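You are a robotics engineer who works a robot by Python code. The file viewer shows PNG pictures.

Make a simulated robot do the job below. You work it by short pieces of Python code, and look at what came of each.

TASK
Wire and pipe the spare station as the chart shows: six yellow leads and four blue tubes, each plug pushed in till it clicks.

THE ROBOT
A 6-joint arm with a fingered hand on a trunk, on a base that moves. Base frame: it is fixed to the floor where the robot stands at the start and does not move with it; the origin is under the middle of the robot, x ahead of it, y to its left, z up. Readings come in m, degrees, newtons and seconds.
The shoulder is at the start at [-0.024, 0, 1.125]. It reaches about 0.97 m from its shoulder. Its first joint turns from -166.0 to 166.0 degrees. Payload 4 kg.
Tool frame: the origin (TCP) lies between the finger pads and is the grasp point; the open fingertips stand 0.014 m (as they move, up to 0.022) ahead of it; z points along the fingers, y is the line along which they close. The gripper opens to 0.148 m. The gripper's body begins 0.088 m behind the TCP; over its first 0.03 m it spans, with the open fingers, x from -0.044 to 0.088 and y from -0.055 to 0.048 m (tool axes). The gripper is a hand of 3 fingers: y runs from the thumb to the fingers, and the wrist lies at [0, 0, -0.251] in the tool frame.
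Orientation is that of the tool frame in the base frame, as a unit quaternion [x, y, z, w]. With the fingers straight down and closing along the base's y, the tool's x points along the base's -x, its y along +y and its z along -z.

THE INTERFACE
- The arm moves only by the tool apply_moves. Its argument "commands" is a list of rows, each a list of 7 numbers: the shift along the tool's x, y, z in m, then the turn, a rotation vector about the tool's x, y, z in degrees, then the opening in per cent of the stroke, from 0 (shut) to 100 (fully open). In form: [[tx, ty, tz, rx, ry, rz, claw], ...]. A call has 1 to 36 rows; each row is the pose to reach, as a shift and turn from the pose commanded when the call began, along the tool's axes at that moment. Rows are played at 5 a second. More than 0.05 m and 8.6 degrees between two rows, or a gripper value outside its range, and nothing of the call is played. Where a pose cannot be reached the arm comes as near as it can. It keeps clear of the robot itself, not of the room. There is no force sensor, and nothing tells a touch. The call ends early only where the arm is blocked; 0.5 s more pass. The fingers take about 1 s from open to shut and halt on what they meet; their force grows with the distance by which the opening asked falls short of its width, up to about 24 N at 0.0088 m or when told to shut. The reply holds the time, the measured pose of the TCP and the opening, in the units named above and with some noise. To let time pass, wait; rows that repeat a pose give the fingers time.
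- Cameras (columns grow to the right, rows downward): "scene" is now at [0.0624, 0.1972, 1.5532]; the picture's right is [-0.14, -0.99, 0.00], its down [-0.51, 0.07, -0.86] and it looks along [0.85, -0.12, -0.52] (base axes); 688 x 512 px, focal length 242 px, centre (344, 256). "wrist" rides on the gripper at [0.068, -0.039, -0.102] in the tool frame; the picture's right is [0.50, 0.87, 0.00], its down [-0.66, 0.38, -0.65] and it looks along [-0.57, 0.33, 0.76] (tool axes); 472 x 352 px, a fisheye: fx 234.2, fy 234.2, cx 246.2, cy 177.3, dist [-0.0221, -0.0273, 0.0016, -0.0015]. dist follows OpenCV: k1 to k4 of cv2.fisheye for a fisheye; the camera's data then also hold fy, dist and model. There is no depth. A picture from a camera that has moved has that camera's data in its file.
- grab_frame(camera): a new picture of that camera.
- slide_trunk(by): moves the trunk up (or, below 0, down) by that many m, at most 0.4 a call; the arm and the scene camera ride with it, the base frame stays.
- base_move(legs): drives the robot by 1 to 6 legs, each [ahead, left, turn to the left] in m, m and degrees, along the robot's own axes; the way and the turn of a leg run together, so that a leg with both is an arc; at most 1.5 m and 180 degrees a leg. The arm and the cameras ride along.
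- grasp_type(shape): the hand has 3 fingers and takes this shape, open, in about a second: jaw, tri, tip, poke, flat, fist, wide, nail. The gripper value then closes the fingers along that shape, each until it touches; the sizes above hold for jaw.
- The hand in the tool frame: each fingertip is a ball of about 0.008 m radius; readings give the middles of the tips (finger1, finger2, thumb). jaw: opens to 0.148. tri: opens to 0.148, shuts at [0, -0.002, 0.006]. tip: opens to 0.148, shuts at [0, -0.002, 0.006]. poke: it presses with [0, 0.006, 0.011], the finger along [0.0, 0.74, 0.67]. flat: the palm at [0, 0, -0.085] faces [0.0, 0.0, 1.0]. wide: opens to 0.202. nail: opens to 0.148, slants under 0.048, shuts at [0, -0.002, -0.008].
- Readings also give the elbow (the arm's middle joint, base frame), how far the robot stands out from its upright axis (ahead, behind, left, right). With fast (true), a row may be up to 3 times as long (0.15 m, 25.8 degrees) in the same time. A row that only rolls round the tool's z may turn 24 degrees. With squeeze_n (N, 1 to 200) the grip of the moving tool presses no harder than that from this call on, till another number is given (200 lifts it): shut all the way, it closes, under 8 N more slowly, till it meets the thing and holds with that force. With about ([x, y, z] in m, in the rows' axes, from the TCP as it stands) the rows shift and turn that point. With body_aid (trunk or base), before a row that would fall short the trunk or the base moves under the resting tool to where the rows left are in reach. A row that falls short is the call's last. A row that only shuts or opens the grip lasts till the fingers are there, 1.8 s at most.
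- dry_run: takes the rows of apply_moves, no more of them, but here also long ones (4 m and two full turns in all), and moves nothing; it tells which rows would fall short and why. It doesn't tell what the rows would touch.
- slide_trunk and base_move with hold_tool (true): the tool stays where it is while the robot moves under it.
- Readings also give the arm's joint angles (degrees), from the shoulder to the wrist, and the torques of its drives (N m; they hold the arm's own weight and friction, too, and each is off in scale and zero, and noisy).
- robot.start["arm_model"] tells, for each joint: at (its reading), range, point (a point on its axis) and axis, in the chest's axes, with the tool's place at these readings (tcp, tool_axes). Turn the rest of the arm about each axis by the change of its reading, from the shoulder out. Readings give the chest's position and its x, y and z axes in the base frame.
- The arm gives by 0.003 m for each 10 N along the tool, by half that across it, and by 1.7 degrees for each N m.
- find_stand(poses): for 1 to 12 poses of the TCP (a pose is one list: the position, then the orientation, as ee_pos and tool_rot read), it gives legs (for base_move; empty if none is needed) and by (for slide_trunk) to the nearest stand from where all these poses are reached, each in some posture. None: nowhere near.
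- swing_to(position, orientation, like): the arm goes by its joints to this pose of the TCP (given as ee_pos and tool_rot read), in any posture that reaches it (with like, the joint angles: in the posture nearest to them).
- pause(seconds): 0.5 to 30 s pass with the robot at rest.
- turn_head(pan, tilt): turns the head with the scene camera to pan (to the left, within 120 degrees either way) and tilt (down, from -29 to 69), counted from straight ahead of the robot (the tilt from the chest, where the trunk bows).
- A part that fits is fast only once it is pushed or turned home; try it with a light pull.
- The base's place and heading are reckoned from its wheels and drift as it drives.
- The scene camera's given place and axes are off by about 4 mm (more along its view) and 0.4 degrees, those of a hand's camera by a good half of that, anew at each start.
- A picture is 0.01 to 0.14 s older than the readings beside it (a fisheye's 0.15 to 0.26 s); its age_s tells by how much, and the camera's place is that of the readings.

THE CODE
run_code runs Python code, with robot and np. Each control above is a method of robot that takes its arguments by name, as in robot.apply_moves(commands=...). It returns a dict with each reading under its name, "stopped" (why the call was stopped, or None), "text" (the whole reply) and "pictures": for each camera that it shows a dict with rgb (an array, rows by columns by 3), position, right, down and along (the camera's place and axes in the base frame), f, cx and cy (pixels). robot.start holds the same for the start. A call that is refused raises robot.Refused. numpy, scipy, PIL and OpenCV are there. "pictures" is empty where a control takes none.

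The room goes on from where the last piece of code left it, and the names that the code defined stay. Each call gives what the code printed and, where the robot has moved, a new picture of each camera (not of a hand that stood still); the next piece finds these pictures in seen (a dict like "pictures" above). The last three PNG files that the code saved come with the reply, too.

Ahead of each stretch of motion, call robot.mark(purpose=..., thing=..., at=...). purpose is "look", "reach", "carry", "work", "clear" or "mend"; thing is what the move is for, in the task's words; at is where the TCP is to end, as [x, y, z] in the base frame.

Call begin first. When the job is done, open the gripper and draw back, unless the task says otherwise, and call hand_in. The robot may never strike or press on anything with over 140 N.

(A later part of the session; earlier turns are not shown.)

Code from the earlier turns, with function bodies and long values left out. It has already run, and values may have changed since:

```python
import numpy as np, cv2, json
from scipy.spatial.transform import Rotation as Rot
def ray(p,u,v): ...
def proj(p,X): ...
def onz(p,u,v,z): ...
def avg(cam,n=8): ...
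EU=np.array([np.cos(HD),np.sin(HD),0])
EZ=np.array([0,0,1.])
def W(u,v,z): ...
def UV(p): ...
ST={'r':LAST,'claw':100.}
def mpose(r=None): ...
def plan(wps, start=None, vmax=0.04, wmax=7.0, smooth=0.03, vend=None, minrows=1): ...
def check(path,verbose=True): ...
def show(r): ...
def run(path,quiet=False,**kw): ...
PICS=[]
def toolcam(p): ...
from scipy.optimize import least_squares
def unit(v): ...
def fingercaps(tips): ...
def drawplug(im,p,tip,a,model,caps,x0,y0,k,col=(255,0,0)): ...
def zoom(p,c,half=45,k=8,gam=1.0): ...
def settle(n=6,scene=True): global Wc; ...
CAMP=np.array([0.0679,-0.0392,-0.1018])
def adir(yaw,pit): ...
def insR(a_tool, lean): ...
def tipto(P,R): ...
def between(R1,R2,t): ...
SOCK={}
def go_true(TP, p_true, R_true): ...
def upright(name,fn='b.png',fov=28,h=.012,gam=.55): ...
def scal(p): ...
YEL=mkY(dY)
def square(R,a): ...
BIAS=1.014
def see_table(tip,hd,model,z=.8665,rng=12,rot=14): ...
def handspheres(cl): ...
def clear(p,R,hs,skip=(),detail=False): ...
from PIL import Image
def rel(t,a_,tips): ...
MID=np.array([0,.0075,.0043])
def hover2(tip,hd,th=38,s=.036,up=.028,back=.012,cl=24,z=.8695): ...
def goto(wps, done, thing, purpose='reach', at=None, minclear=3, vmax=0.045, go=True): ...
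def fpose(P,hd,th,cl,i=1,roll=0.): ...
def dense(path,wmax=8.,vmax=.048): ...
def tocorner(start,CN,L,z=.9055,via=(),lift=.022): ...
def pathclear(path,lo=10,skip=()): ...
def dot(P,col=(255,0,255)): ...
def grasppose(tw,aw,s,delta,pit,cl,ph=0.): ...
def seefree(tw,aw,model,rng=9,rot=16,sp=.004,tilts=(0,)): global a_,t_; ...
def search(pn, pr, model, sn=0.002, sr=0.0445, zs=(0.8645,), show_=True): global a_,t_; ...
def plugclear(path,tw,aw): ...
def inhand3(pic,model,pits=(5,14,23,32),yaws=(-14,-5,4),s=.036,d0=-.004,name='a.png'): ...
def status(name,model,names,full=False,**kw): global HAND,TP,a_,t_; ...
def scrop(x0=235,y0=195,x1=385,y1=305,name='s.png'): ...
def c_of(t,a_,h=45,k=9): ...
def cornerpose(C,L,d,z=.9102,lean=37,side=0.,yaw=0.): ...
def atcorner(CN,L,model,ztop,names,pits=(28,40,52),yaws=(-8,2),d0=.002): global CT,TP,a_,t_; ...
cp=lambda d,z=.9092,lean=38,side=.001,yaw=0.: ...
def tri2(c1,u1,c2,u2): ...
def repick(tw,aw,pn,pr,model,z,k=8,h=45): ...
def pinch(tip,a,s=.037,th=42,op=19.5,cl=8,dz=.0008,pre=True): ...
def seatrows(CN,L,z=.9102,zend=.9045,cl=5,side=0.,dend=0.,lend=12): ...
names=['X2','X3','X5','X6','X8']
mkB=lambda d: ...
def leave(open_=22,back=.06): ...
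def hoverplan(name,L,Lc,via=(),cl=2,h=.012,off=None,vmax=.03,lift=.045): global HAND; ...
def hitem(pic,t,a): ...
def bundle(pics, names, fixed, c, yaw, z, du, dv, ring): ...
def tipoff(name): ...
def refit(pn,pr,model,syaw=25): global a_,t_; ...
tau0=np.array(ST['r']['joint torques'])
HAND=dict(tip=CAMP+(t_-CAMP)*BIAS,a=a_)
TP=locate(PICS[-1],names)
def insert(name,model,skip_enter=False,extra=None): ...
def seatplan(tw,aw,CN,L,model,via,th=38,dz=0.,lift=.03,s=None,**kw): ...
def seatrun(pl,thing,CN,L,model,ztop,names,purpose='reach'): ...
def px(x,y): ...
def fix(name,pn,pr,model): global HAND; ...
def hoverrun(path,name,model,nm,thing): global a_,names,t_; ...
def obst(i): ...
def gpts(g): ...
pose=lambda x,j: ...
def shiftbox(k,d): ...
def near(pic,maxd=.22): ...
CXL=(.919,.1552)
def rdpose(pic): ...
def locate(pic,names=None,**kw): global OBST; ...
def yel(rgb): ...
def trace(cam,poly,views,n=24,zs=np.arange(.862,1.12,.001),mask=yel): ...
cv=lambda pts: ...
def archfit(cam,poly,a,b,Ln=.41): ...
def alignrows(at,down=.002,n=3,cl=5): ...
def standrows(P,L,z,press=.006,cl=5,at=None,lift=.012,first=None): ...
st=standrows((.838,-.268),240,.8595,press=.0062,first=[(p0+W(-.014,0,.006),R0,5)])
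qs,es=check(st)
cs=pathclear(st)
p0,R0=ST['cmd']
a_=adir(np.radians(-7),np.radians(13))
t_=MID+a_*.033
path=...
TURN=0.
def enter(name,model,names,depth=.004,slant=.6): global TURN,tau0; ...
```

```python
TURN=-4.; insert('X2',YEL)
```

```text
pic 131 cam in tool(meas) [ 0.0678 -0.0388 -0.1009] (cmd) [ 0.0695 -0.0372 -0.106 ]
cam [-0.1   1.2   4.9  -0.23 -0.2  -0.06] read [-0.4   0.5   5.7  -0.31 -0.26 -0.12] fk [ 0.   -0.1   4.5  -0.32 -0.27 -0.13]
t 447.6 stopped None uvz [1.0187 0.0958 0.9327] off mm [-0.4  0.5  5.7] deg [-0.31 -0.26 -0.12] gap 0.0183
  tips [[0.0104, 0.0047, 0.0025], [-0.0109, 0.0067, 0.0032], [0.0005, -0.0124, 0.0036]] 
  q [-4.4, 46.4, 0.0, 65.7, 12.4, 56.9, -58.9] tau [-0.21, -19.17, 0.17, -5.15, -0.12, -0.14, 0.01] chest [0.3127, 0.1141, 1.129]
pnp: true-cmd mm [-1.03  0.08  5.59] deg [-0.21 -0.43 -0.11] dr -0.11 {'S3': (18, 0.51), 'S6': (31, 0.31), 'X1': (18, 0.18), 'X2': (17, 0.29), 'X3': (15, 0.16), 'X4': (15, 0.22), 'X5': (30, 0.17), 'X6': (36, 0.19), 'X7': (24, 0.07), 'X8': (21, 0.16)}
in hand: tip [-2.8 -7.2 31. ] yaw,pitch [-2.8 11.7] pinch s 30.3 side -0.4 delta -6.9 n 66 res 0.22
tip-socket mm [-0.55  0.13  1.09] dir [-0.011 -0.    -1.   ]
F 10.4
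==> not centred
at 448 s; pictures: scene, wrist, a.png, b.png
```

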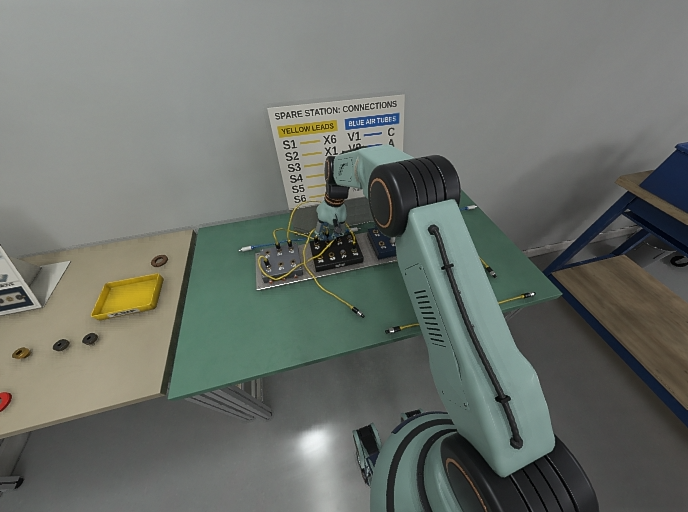

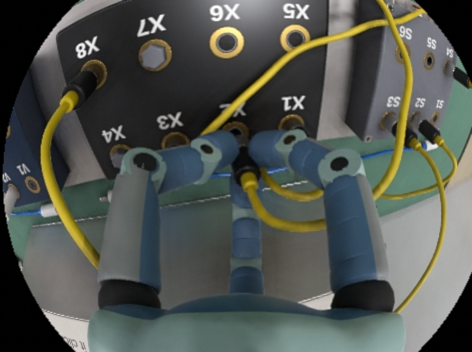

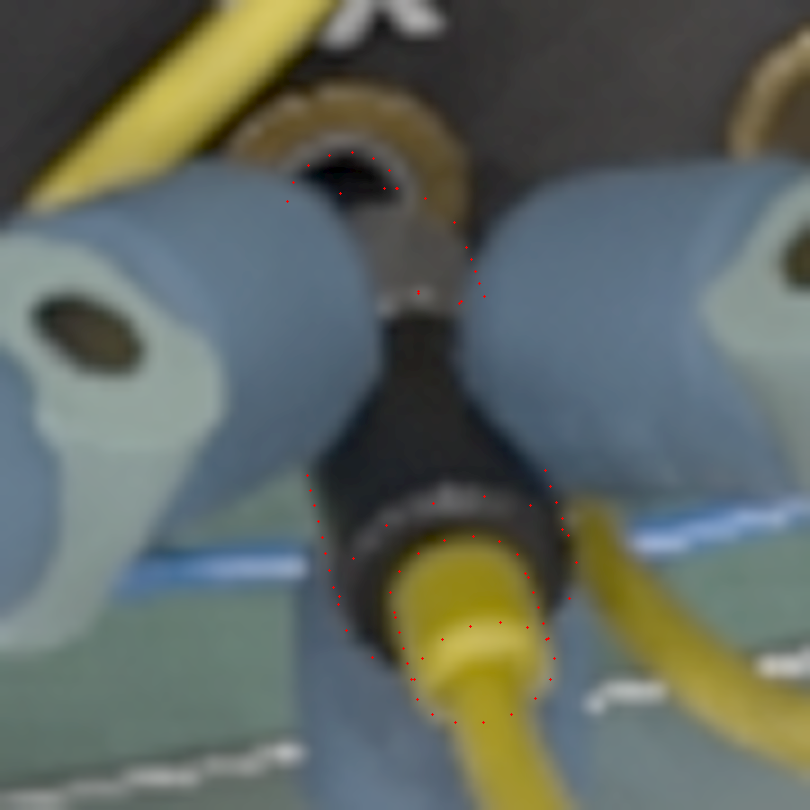

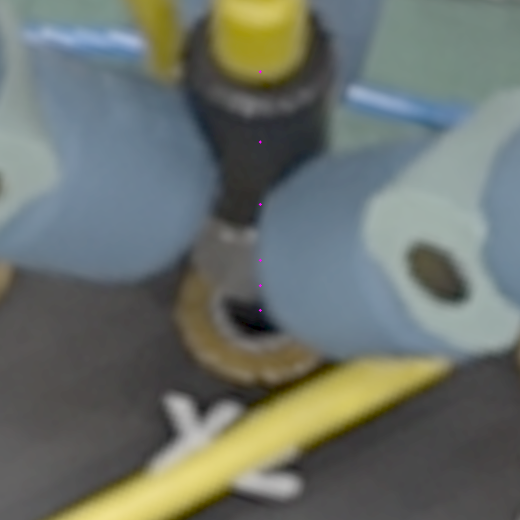

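```python
p=toolcam(PICS[-1]['W']); tips=np.array(PICS[-1]['r']['fingertips']); caps=[(A,B,rad-.003*(i%3==0)) for i,(A,B,rad) in enumerate(fingercaps(tips))]
ims=[]
for pn in [(352,188),(356,200),(360,212)]:
    tk,ak=t_.copy(),a_.copy(); a1,b1=px(*pn),px(484,672); o=p['position']; d1=ray(p,*a1); d2=ray(p,*b1)
    def f(x):
        A=o+d1*x[0]; B=o+d2*x[1]; a=unit(A-B); d=[np.linalg.norm(np.cross(t-A,a)) for t in tips]
        return [(np.linalg.norm(A-B)-.0483)/.0003,(d[0]-d[1])/.001,(d[2]-(d[0]+d[1])/2)/.002]
    y=least_squares(f,[.155,.115],x_scale=1e-3).x; A=o+d1*y[0]; a=unit(A-o-d2*y[1]); rel(A,a,tips)
    print(np.round(UV(TP[0]+TP[1]@(CAMP+(A-CAMP)*BIAS)-SOCK['X2'])*1000,2))
    im,xa,ya=zoom(p,proj(p,t_-a_*.025),45,9,0.5); drawplug(im,p,A,a,YEL,caps,xa,ya,9); ims.append(im[80:760,230:630])
Image.fromarray(cv2.resize(np.hstack(ims),None,fx=1.3,fy=1.3,interpolation=cv2.INTER_CUBIC)).save('a.png')
```

```text
s 30.6 side -0.2 delta -6.7 yaw -1.5 pitch 11.5 tip dists [12.8 12.5 11.1] s of tips [31.  30.2 26.2]
[-1.21  0.96  0.76]
s 30.0 side -0.2 delta -6.7 yaw -2.6 pitch 10.4 tip dists [12.7 12.5 11.2] s of tips [30.7 29.4 26. ]
[-0.4   1.12  1.2 ]
s 29.4 side -0.1 delta -6.7 yaw -3.7 pitch 9.4 tip dists [12.7 12.5 11.3] s of tips [30.3 28.5 25.8]
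[0.38 1.27 1.71]
at 448 s; pictures: a.png
```

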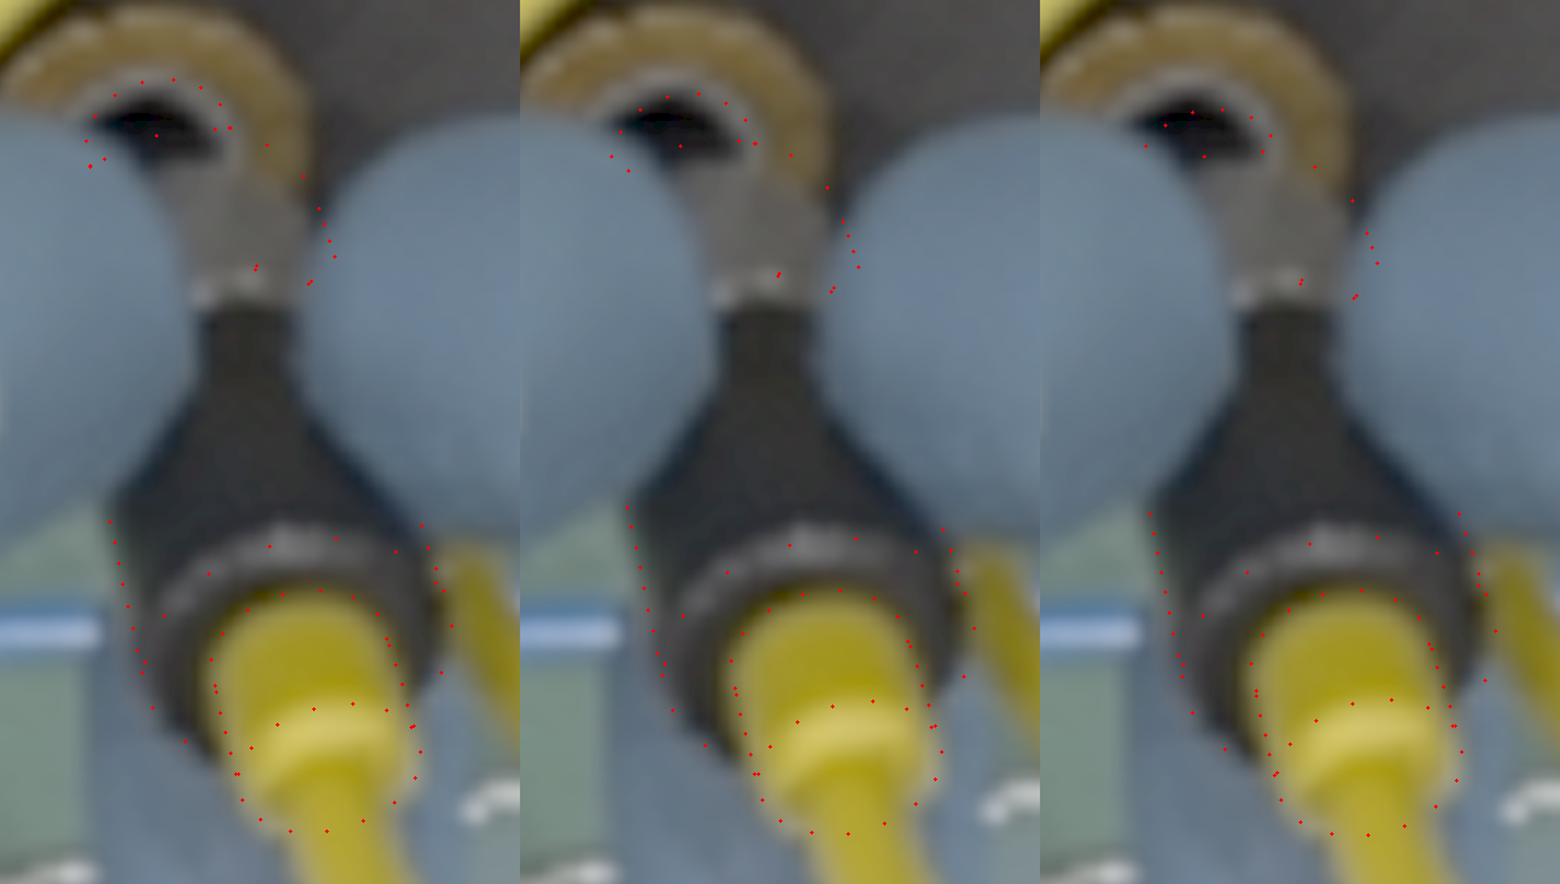

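```python
def retry(name,model,du,dv,up=.0055):
    global t_,a_
    p0,R0=ST['cmd']; c=ST['claw']; d=W(du,dv,0)
    run([(p0+EZ*up*.7+d*.2,R0,c),(p0+EZ*up+d,R0,c),(p0+EZ*up*.6+d,R0,c),(p0+EZ*up*.25+d,R0,c),(p0+d,R0,c)],quiet=True); settle(4,False); show(ST['r'])
    status(name,model,names); upright(name,fov=22,h=.010,gam=.45); print('F',round((ST['r']['joint torques'][1]-tau0[1])/.655,1))
retry('X2',YEL,-.0017,0)
```

```text
pic 132 cam in tool(meas) [ 0.0683 -0.0381 -0.1018] (cmd) [ 0.069  -0.0366 -0.1043]
cam [ 0.5   1.6   3.   -0.32 -0.06 -0.07] read [ 0.4   0.4   2.8  -0.36 -0.1  -0.11] fk [-0.4  -0.5   3.1  -0.35 -0.04 -0.17]
t 449.4 stopped None uvz [1.0178 0.0957 0.9298] off mm [0.4 0.4 2.8] deg [-0.36 -0.1  -0.11] gap 0.0183
  tips [[0.0104, 0.0047, 0.0025], [-0.0106, 0.0073, 0.0046], [0.0005, -0.0124, 0.0036]] 
  q [-4.4, 46.2, 0.0, 66.3, 12.4, 56.7, -58.9] tau [-0.92, -22.34, 0.13, -7.44, 0.18, -0.1, 0.07] chest [0.3131, 0.1142, 1.129]
pnp: true-cmd mm [-1.11  0.05  4.19] deg [-0.19 -0.24 -0.07] dr -0.12 {'S3': (19, 0.68), 'S6': (32, 0.31), 'X1': (16, 0.24), 'X2': (13, 0.18), 'X3': (11, 0.06), 'X4': (13, 0.18), 'X5': (30, 0.08), 'X6': (36, 0.19), 'X7': (24, 0.07), 'X8': (21, 0.07)}
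in hand: tip [-2.3 -7.8 31.7] yaw,pitch [-1.7 13. ] pinch s 30.6 side -0.3 delta -7.2 n 63 res 0.20
tip-socket mm [-3.2  -0.03 -1.09] dir [-0.044 -0.009 -0.999]
F 5.5
at 449 s; pictures: scene, wrist, a.png, b.png
```

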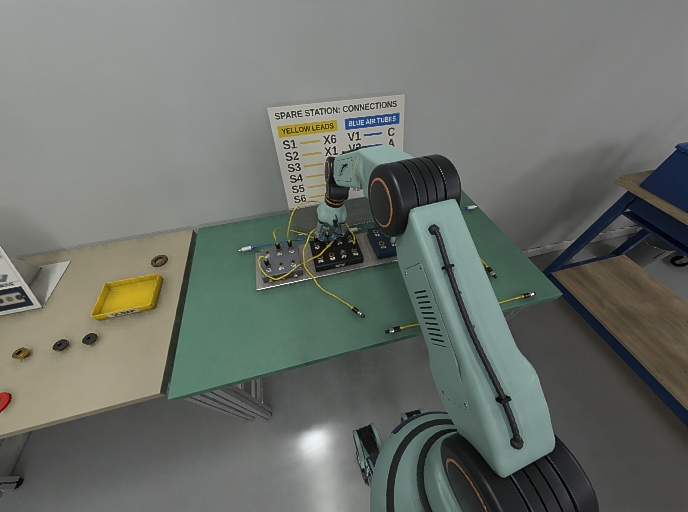

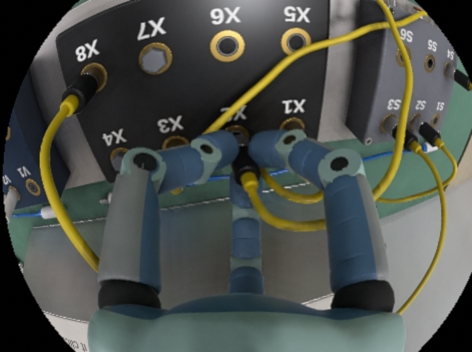

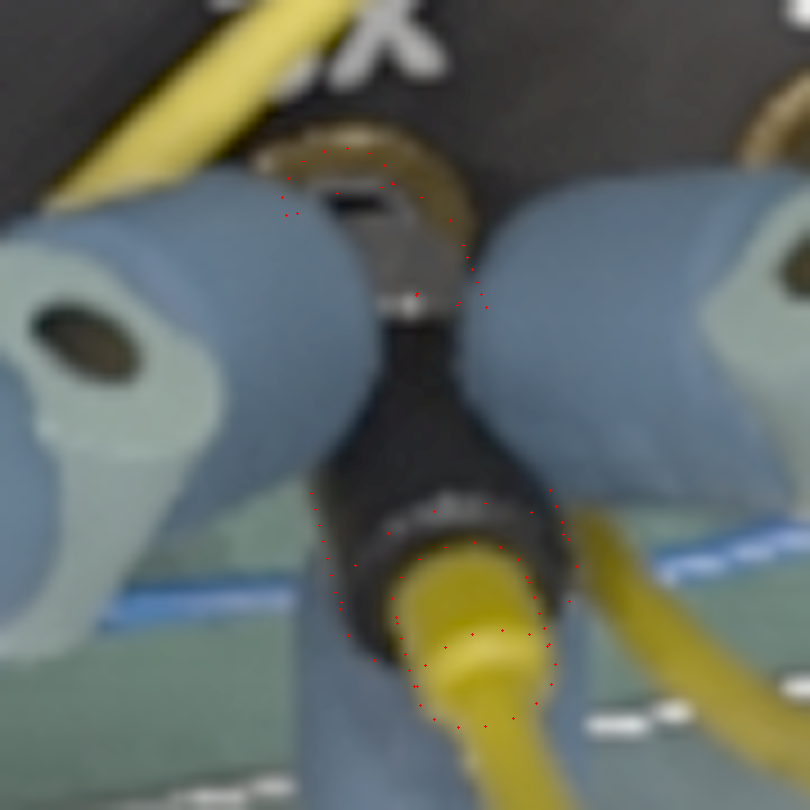

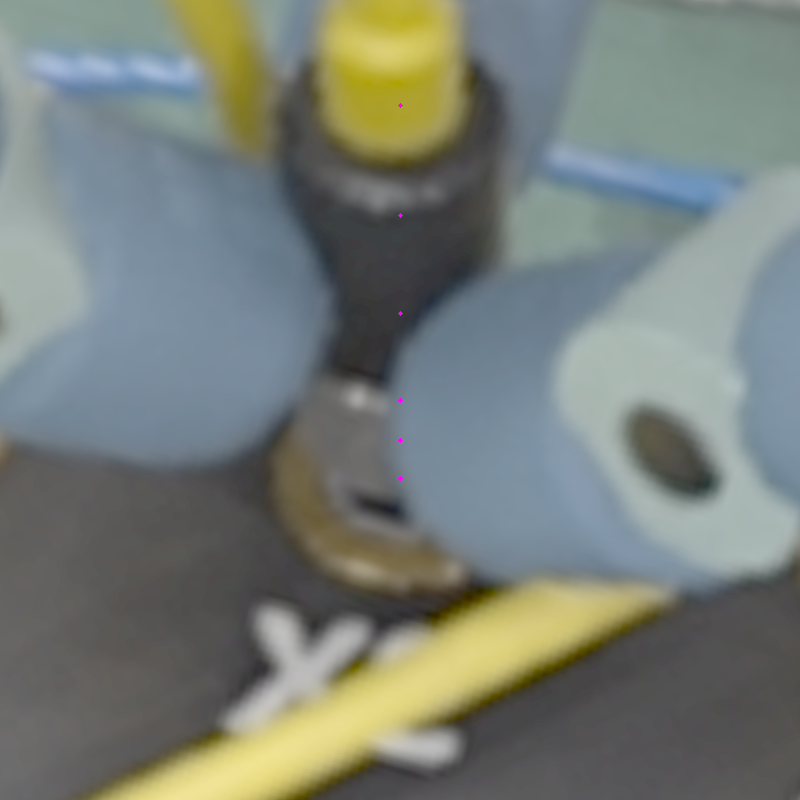

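```python
a_=adir(np.radians(-4),np.radians(10)); t_=np.array([-.0037,-.0058,.0315])
insert('X2',YEL,skip_enter=True)
```

```text
pic 133 cam in tool(meas) [ 0.0684 -0.0386 -0.1023] (cmd) [ 0.0697 -0.0367 -0.1116]
cam [ 0.1   0.1  10.8  -0.36 -0.43 -0.22] read [ 0.2  -0.6  10.1  -0.41 -0.45 -0.26] fk [ 0.1   0.3   9.1  -0.34 -0.44 -0.16]
t 451.2 stopped None uvz [1.0176 0.0947 0.9203] off mm [ 0.2 -0.6 10.1] deg [-0.41 -0.45 -0.26] gap 0.019
  tips [[0.0103, 0.0066, 0.0029], [-0.0114, 0.0085, 0.003], [0.0004, -0.0121, 0.0029]] 
  q [-4.4, 47.0, 0.0, 66.7, 12.6, 55.2, -59.3] tau [-1.53, -12.2, -0.11, -0.94, -0.12, -0.14, 0.0] chest [0.3122, 0.1145, 1.1286]
pnp: true-cmd mm [-1.04 -0.62 10.5 ] deg [-0.17 -0.63 -0.2 ] dr -0.13 {'S6': (31, 0.33), 'X1': (14, 0.18), 'X2': (5, 0.17), 'X4': (11, 0.21), 'X5': (27, 0.16), 'X6': (36, 0.08), 'X7': (23, 0.17), 'X8': (21, 0.17)}
in hand: tip [-4.7 -5.1 29.4] yaw,pitch [-5.3 10.7] pinch s 28.6 side -0.8 delta -7.6 n 65 res 0.24
tip-socket mm [ 0.42 -0.22 -8.89] dir [ 0.037 -0.008 -0.999]
F 21.0
pic 134 cam in tool(meas) [ 0.0686 -0.0383 -0.1026] (cmd) [ 0.0683 -0.0385 -0.1005]
cam [ 0.2   0.7  -1.2  -0.18 -0.01 -0.05] read [ 0.3  -0.4  -2.2  -0.31 -0.01  0.02] fk [ 0.2  -0.1  -1.6  -0.19 -0.01 -0.16]
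t 452.6 stopped None uvz [1.0177 0.0949 0.9229] off mm [ 0.3 -0.4 -2.2] deg [-0.31 -0.01  0.02] gap 0.0172
  tips [[0.0094, 0.0052, 0.0032], [-0.0111, 0.0071, 0.0038], [0.0006, -0.0131, 0.004]] 
  q [-4.4, 46.7, 0.0, 66.5, 12.7, 56.0, -59.2] tau [-0.95, -32.89, -0.01, -13.99, 0.62, -0.43, -0.03] chest [0.314, 0.1141, 1.1297]
pnp: true-cmd mm [-0.78 -0.11 -1.76] deg [-0.15 -0.23 -0.12] dr -0.12 {'S3': (19, 0.43), 'S6': (30, 0.32), 'X1': (15, 0.2), 'X2': (6, 0.3), 'X4': (11, 0.16), 'X5': (29, 0.18), 'X6': (36, 0.18), 'X7': (24, 0.07), 'X8': (21, 0.16)}
F -10.6
==> pulled: hand rose 2.7 mm
at 453 s; pictures: scene, wrist, a.png, b.png
```

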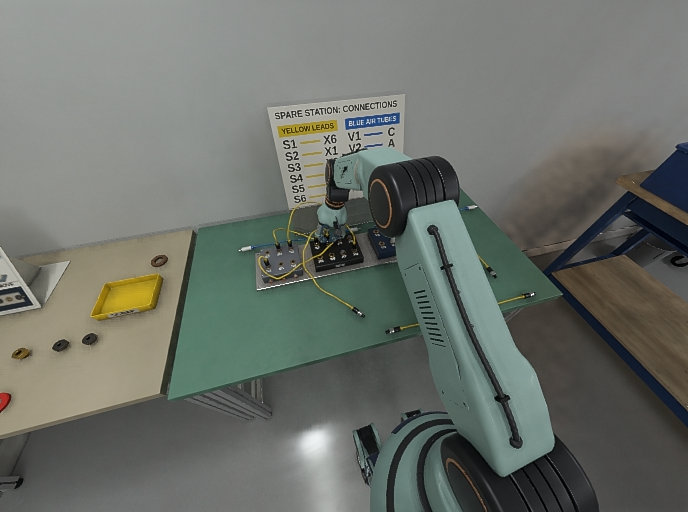

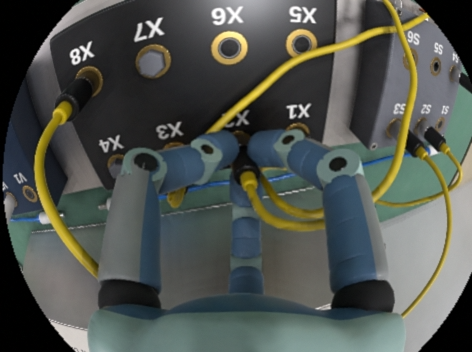

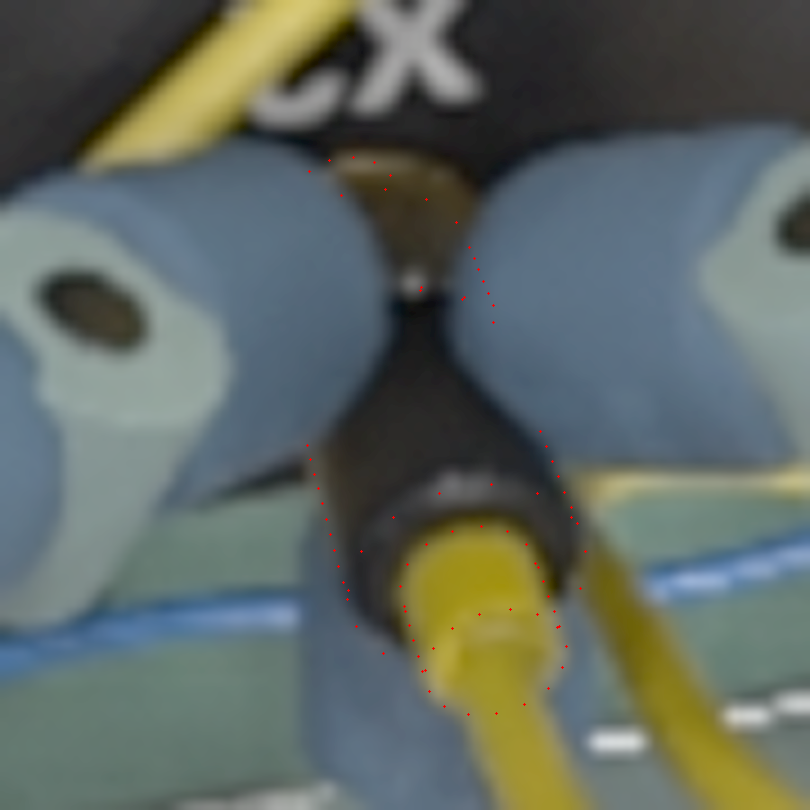

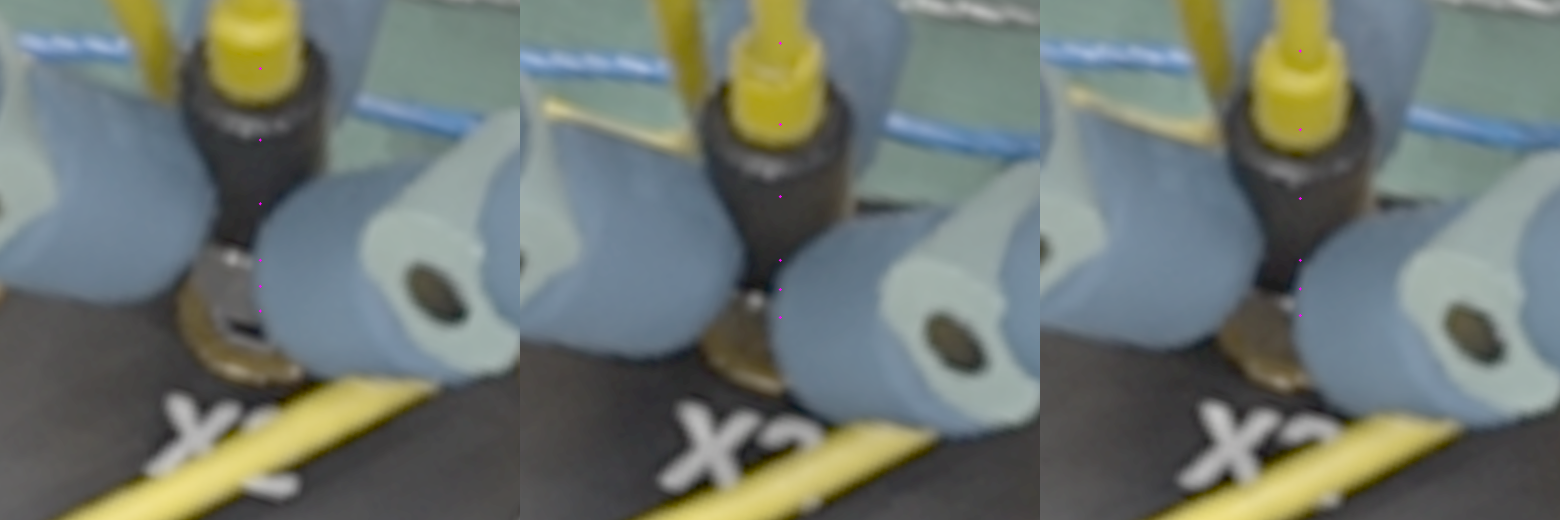

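```python
S8=avg('scene',6); Sc=scal(S8)
A=UV(onz(Sc,240+733/5.909-.5,170+868/5.909-.5,.867)); B=UV(onz(Sc,240+665/5.909-.5,170+815/5.909-.5,.867)); hd=np.degrees(np.arctan2(A[1]-B[1],A[0]-B[0]))%360; print(A,hd)
def leave(open_=None,back=.06):
    open_=open_ or OPEN; p0,R0=ST['cmd']; p1=p0+EZ*.002
    return [(p0-EZ*.002,R0,12),(p1,R0,open_)],(p1-R0[:,2]*back*.6+EZ*back*.4,R0,open_)
OPEN=17.5
hv=hover2(A[:2],hd,th=38,s=.034,back=.009); p0,R0=ST['cmd']
wps=[(W(.99,.09,1.02),R0,20),(W(.88,.06,1.03),between(R0,hv[1],.35),24),(hv[0]+EZ*.05+EU*.01,between(R0,hv[1],.95),24),hv]
goto(wps,'right plug of the lead for S5-X2','left plug of the lead for S5-X2',go=False)
```

```text
[0.72881758 0.05029515 0.867     ] 213.563145052895
rows 14 max err 0.0 end q [-17.  40.  93. -12.  76.  -9.] min [-17.  26.  66. -12.  56. -60.] max [-4. 47. 93. 13. 79. -9.] max step [3. 6. 7. 5. 3. 8.]
clear [(-0.2, 'X2', 'f1'), (3.8, 'X2', 'f1'), (6.9, 'X2', 'f1'), (22.1, 'X3', 'f2')] (26.8, 'table', 'f0')
at 453 s; pictures: none, as the robot has not moved
```

```python
goto(wps,'right plug of the lead for S5-X2','left plug of the lead for S5-X2')
tw,aw=see_table(A[:2],hd,YEL,z=.867,rng=14); scrop(240,170,460,350,name='c.png')
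```

```text
rows 14 max err 0.0 end q [-17.  40.  93. -12.  76.  -9.] min [-17.  26.  66. -12.  56. -60.] max [-4. 47. 93. 13. 79. -9.] max step [3. 6. 7. 5. 3. 8.]
clear [(-0.2, 'X2', 'f1'), (3.8, 'X2', 'f1'), (6.9, 'X2', 'f1'), (22.1, 'X3', 'f2')] (26.8, 'table', 'f0')
pic 135 cam in tool(meas) [ 0.0672 -0.0374 -0.1024] (cmd) [ 0.0682 -0.0387 -0.1033]
cam [ 1.1   0.9   0.9   0.   -0.14 -0.04] read [-0.7   0.4   1.6  -0.09 -0.15  0.02] fk [-0.7   0.1   1.7  -0.04 -0.23 -0.01]
t 457.1 stopped None uvz [0.7608 0.0723 0.9092] off mm [-0.7  0.4  1.6] deg [-0.09 -0.15  0.02] gap 0.0348
  tips [[0.0227, 0.0134, 0.0054], [-0.0217, 0.0129, 0.0059], [0.0001, -0.0258, 0.0063]] 
  q [-17.0, 40.1, 0.0, 93.5, -12.5, 76.3, -9.0] tau [-1.23, -22.82, -0.46, -6.78, -0.07, 0.87, -0.02] chest [0.3135, 0.1138, 1.1297]
tip [0.7296 0.047  0.867 ] dir -133.2 n 67 res 0.15
at 457 s; pictures: scene, wrist, a.png, c.png
```

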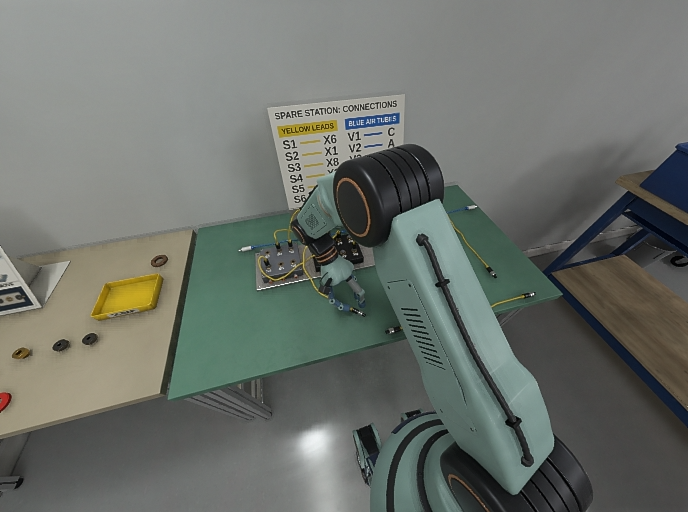

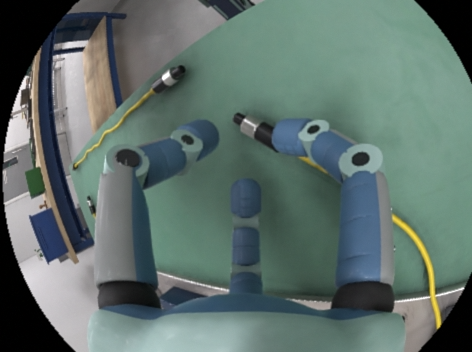

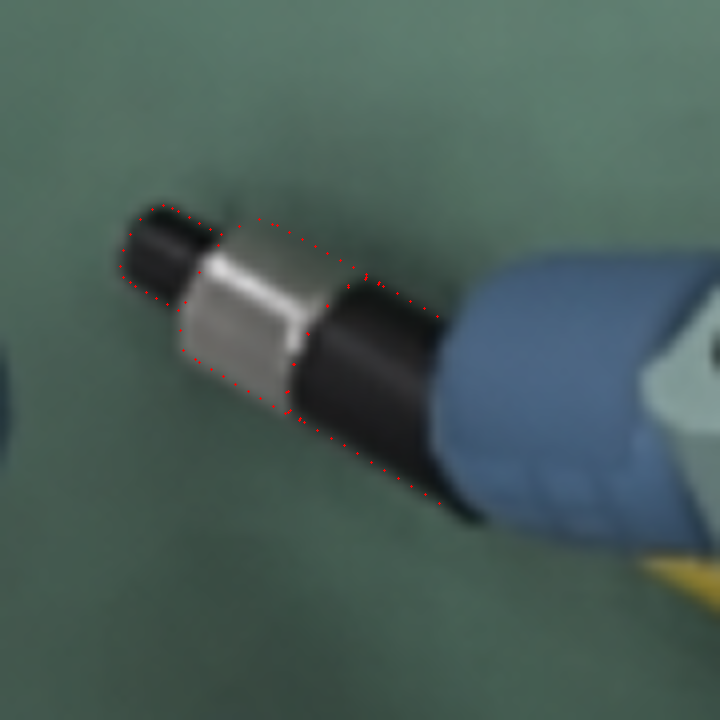

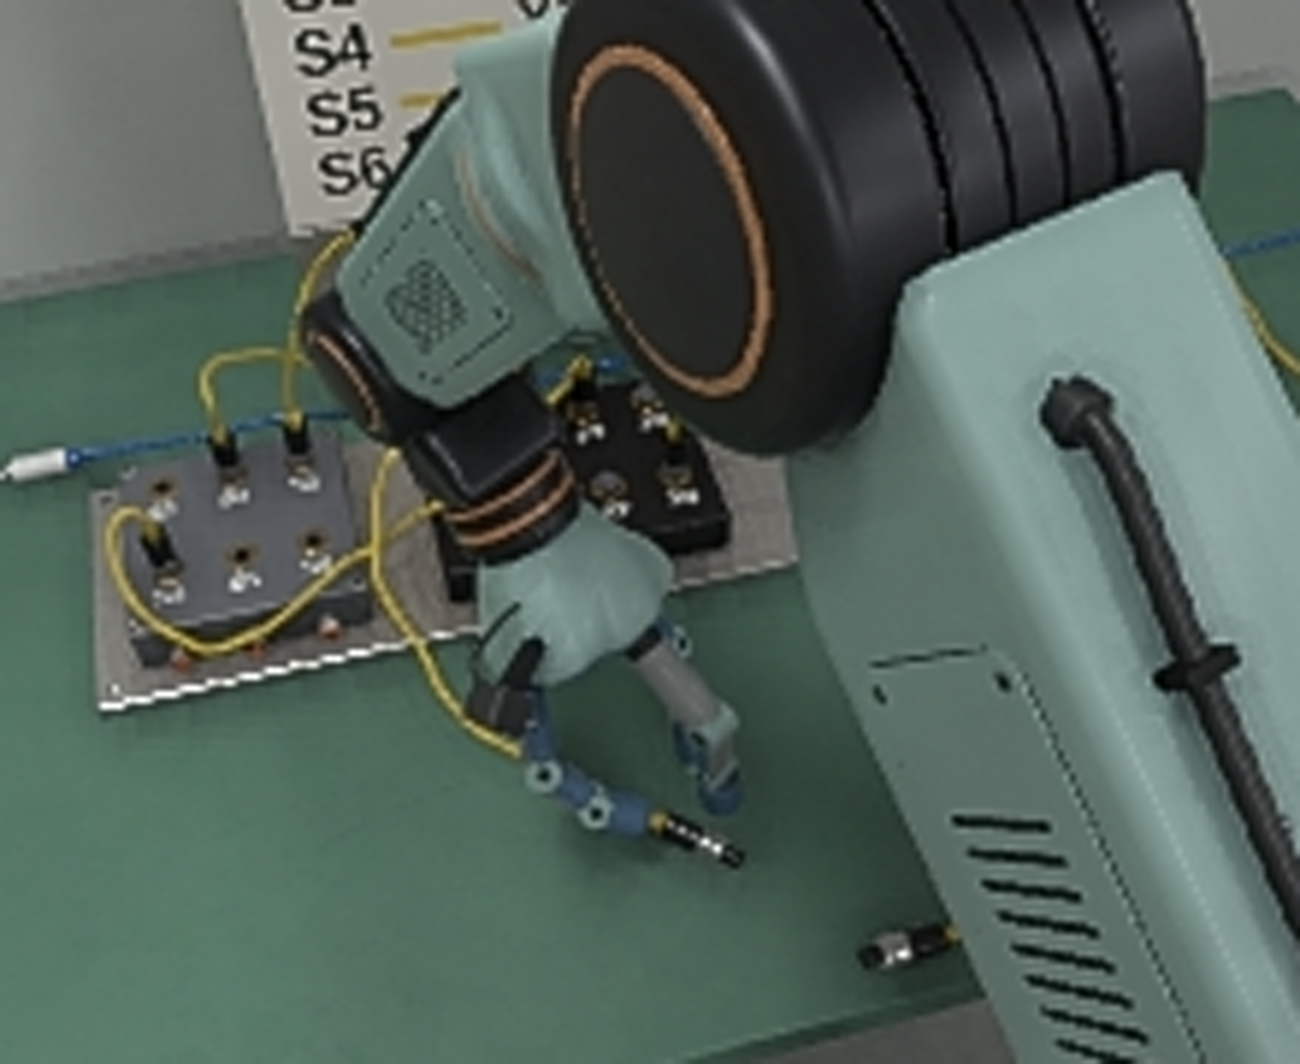

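```python
pl=seatplan(tw,aw,CXL,135,YEL,[(.755,.13,.94,.3),(.785,.21,.955,.62),(.845,.215,.945,.85)],th=38,dz=-.0028,s=.0345)
seatrun(pl,'left plug of the lead for S5-X2',CXL,135,YEL,.897,None); scrop(240,160,420,310,name='c.png')
```

```text
rows 36 max err 0.0 end q [-22.  36.  93. -21.  41.  82.] min [-40.  24.  93. -69.  39. -13.] max [-18.  41. 109. -14.  76. 134.] max step [ 3.  3.  2.  8.  3. 12.]
down [(24.9, 'table', 'f0'), (21.2, 'table', 'f0'), (16.8, 'table', 'f0'), (9.1, 'table', 'f0'), (5.1, 'table', 'f0'), (1.6, 'table', 'f0'), (-1.0, 'table', 'f0'), (0.2, 'table', 'f0')]
carry (13.8, 'S', 'f0')
slip [(7.4, 'X', 'f0'), (5.6, 'X', 'f0'), (3.5, 'X', 'f0'), (1.8, 'X', 'f0'), (1.5, 'X', 'f0'), (1.1, 'X', 'f0'), (0.8, 'X', 'f0'), (0.4, 'X', 'f0')]
pic 136 cam in tool(meas) [ 0.0678 -0.0402 -0.103 ] (cmd) [ 0.068  -0.0412 -0.104 ]
cam [-1.5   1.6   1.9  -0.12  0.05  0.11] read [-0.5   0.7   1.2  -0.22 -0.01  0.09] fk [ 0.1   1.4   1.7  -0.08 -0.09  0.13]
458.8 [[0.017, 0.0084, 0.0055], [-0.0178, 0.0088, 0.0045], [-0.0001, -0.0205, 0.0057]] [-2.11, -21.75, 0.16, -5.83, 0.03, 0.68, 0.02]
463.8 [[0.0127, 0.0046, 0.0052], [-0.0127, 0.0049, 0.0051], [0.0007, -0.0106, 0.0038]] [1.22, -22.43, 0.06, -7.94, -0.66, 0.99, 0.02]
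465.9 [[0.0118, 0.0063, 0.0054], [-0.0132, 0.0066, 0.0056], [-0.0002, -0.0163, 0.0053]] [0.29, -22.43, -0.04, -9.51, -0.32, -0.78, 0.04]
t 466.4 stopped None uvz [0.9127 0.1617 0.9055] off mm [-0.5  0.7  1.2] deg [-0.22 -0.01  0.09] gap 0.0159
  tips [[0.0118, 0.0063, 0.0054], [-0.0132, 0.0066, 0.0056], [-0.0002, -0.0163, 0.0053]] 
  q [-21.8, 35.9, 0.0, 93.2, -21.5, 40.9, 82.2] tau [0.19, -22.74, 0.22, -9.78, -0.43, -0.6, 0.03] chest [0.314, 0.1143, 1.1298]
[5.29, 4.88, 4.79, 4.67, 4.67]
in hand: tip [-3.6 -7.  31.4] yaw,pitch [-5.1 10.4] pinch s 28.0 side -0.2 delta -8.5 n 77 res 0.24
pnp: true-cmd mm [1.31 2.16 0.29] deg [-0.04 -0.02  0.23] dr 0.07 {'S3': (18, 0.25), 'S6': (36, 0.09)}
tip [0.9117 0.1595 0.8708] dir [-0.04 -0.08 -1.  ] apex at s 26.1, axis out 9.0 side -0.2 nut side 1.2 out 8.5
at 466 s; pictures: scene, wrist, a.png, b.png, c.png
```

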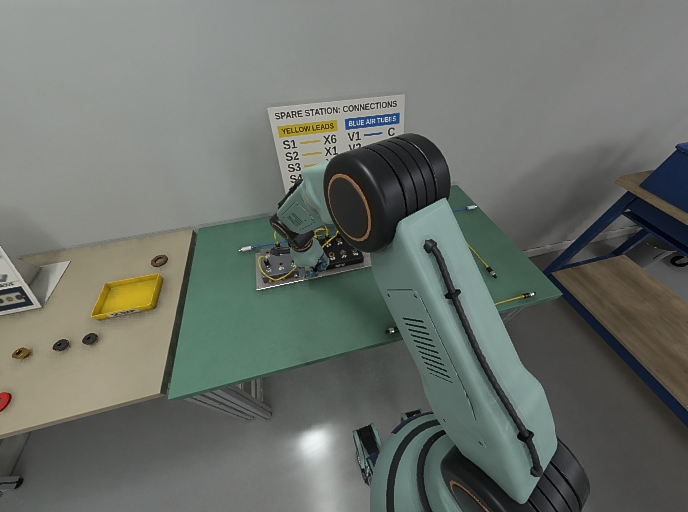

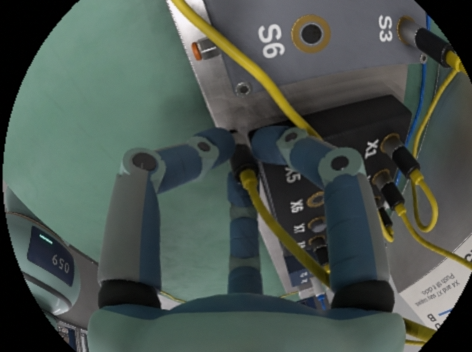

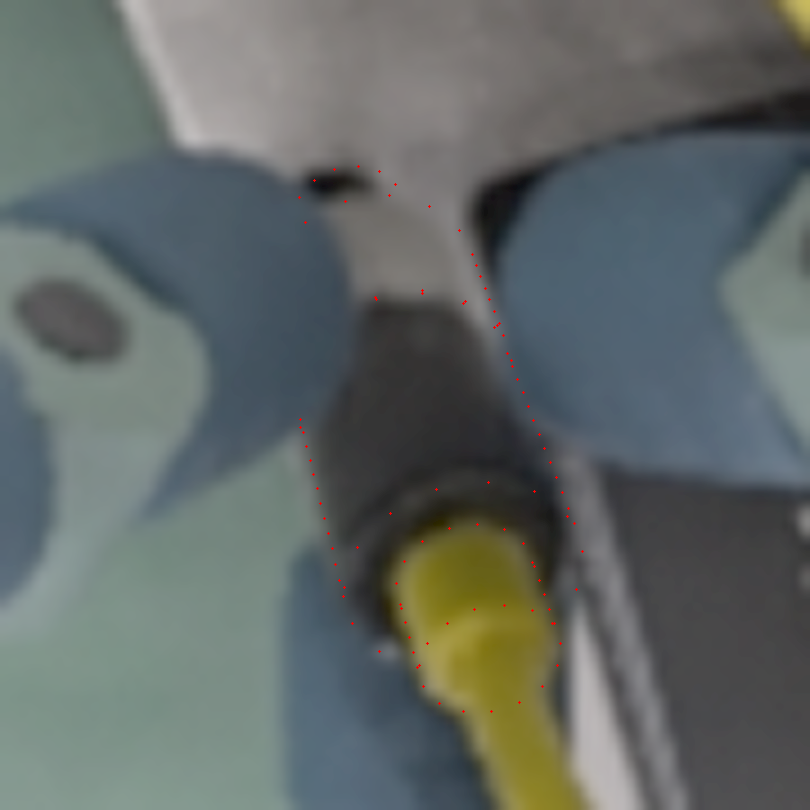

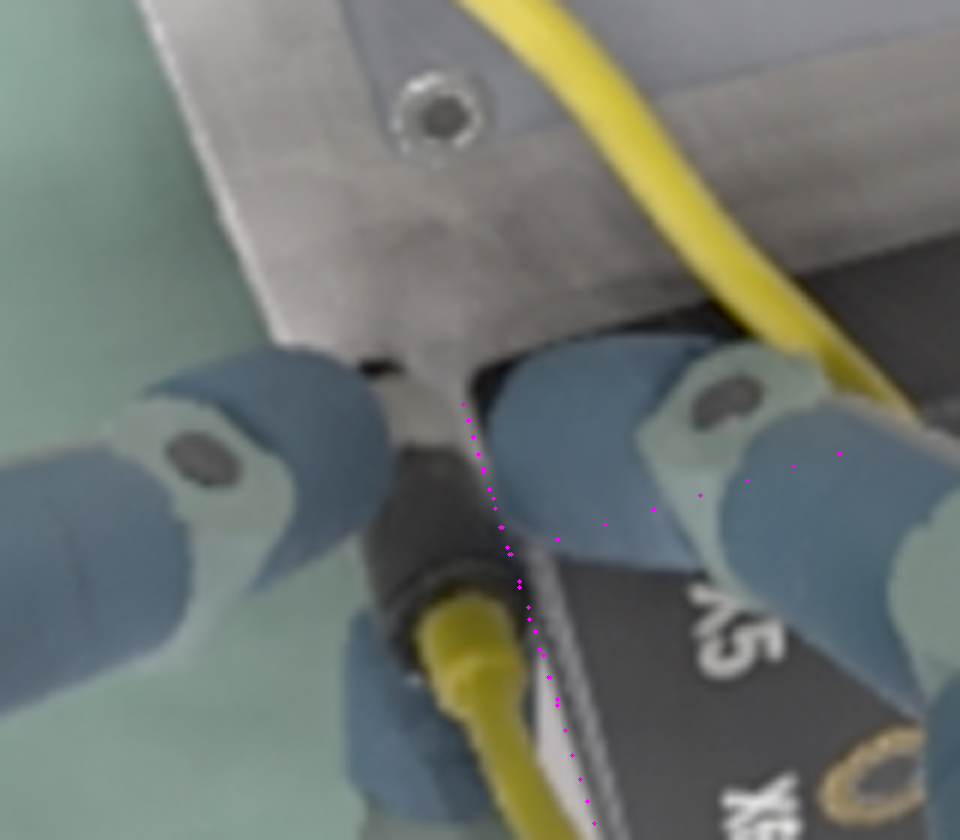

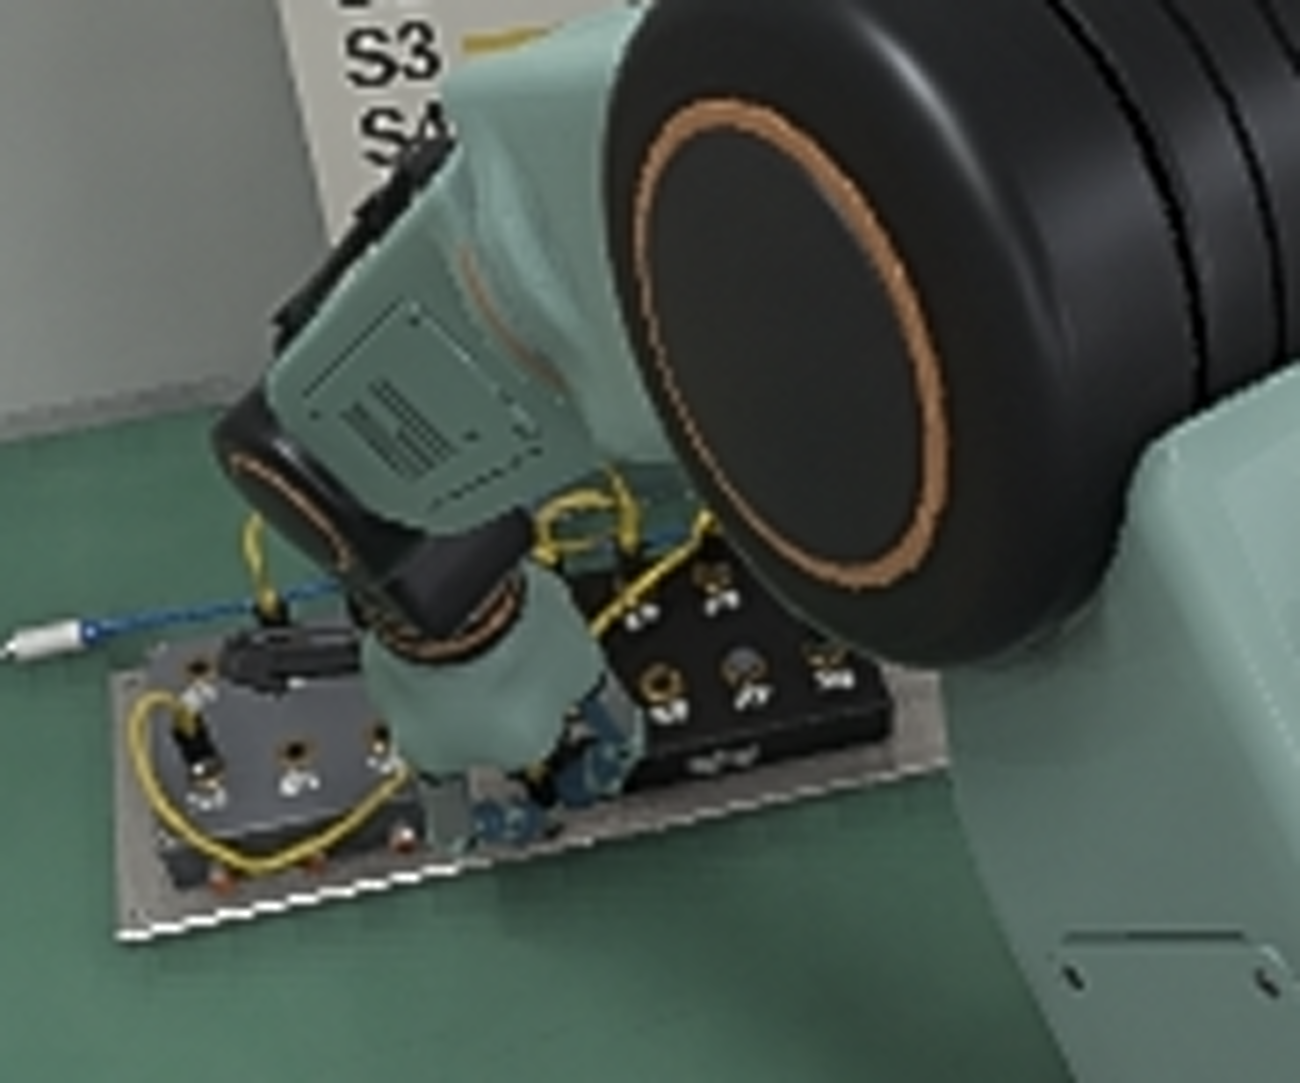

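```python
path=hoverplan('S5',146,135,via=[(.915,.19,.98,.3),(.945,.245,.98,.9)],off=W(.0015,.002,.001))
hoverrun(path,'S5',YEL,None,'left plug of the lead for S5-X2'); scrop(240,160,420,310,name='c.png')
```

```text
rows 11 max err 0.0 end q [-26.  41.  74. -10.  51.  65.] min [-26.  31.  74. -21.  41.  65.] max [-22.  41.  93. -10.  52.  82.] max step [1. 3. 5. 2. 3. 4.]
clear (19.9, 'S4', 'f2') hover (19.9, 'S4', 'f2') seated [(5.8, 'S', 'f2'), (16.9, 'S4', 'f2'), (22.2, 'S2', 'f0'), (27.0, 'stubs', 'f2')]
nose [[0.912, 0.159, 0.885], [0.912, 0.173, 0.93], [0.931, 0.217, 0.947], [0.955, 0.257, 0.934], [0.958, 0.263, 0.913]]
pic 137 cam in tool(meas) [ 0.0681 -0.0388 -0.1023] (cmd) [ 0.0694 -0.0395 -0.1028]
cam [0.5  1.9  0.7  0.28 0.08 0.17] read [0.2  1.8  0.2  0.17 0.08 0.21] fk [ 2.2   0.9   1.6   0.22 -0.01  0.08]
t 469.6 stopped None uvz [0.9578 0.2643 0.9464] off mm [0.2 1.8 0.2] deg [0.17 0.08 0.21] gap 0.0151
  tips [[0.0106, 0.0048, 0.0046], [-0.0116, 0.0069, 0.0052], [-0.0001, -0.0122, 0.0047]] 
  q [-26.2, 41.4, 0.0, 73.8, -9.6, 50.9, 64.9] tau [-1.56, -25.25, -0.03, -9.35, -0.05, -0.22, 0.06] chest [0.315, 0.1153, 1.1297]
pnp: true-cmd mm [1.89 2.31 1.18] deg [0.24 0.17 0.1 ] dr -0.02 {'S1': (36, 0.16), 'S2': (20, 0.39), 'S4': (16, 0.25), 'S5': (24, 0.18)}
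[5.34, 5.18, 5.13, 5.09, 4.85]
in hand: tip [-3.5 -4.8 31.4] yaw,pitch [-4.6  7. ] pinch s 27.7 side -0.1 delta -7.4 n 56 res 0.13
tip-socket mm [-1.54 -1.25 11.32] dir [-0.003 -0.008 -1.   ]
at 470 s; pictures: scene, wrist, a.png, b.png, c.png
```

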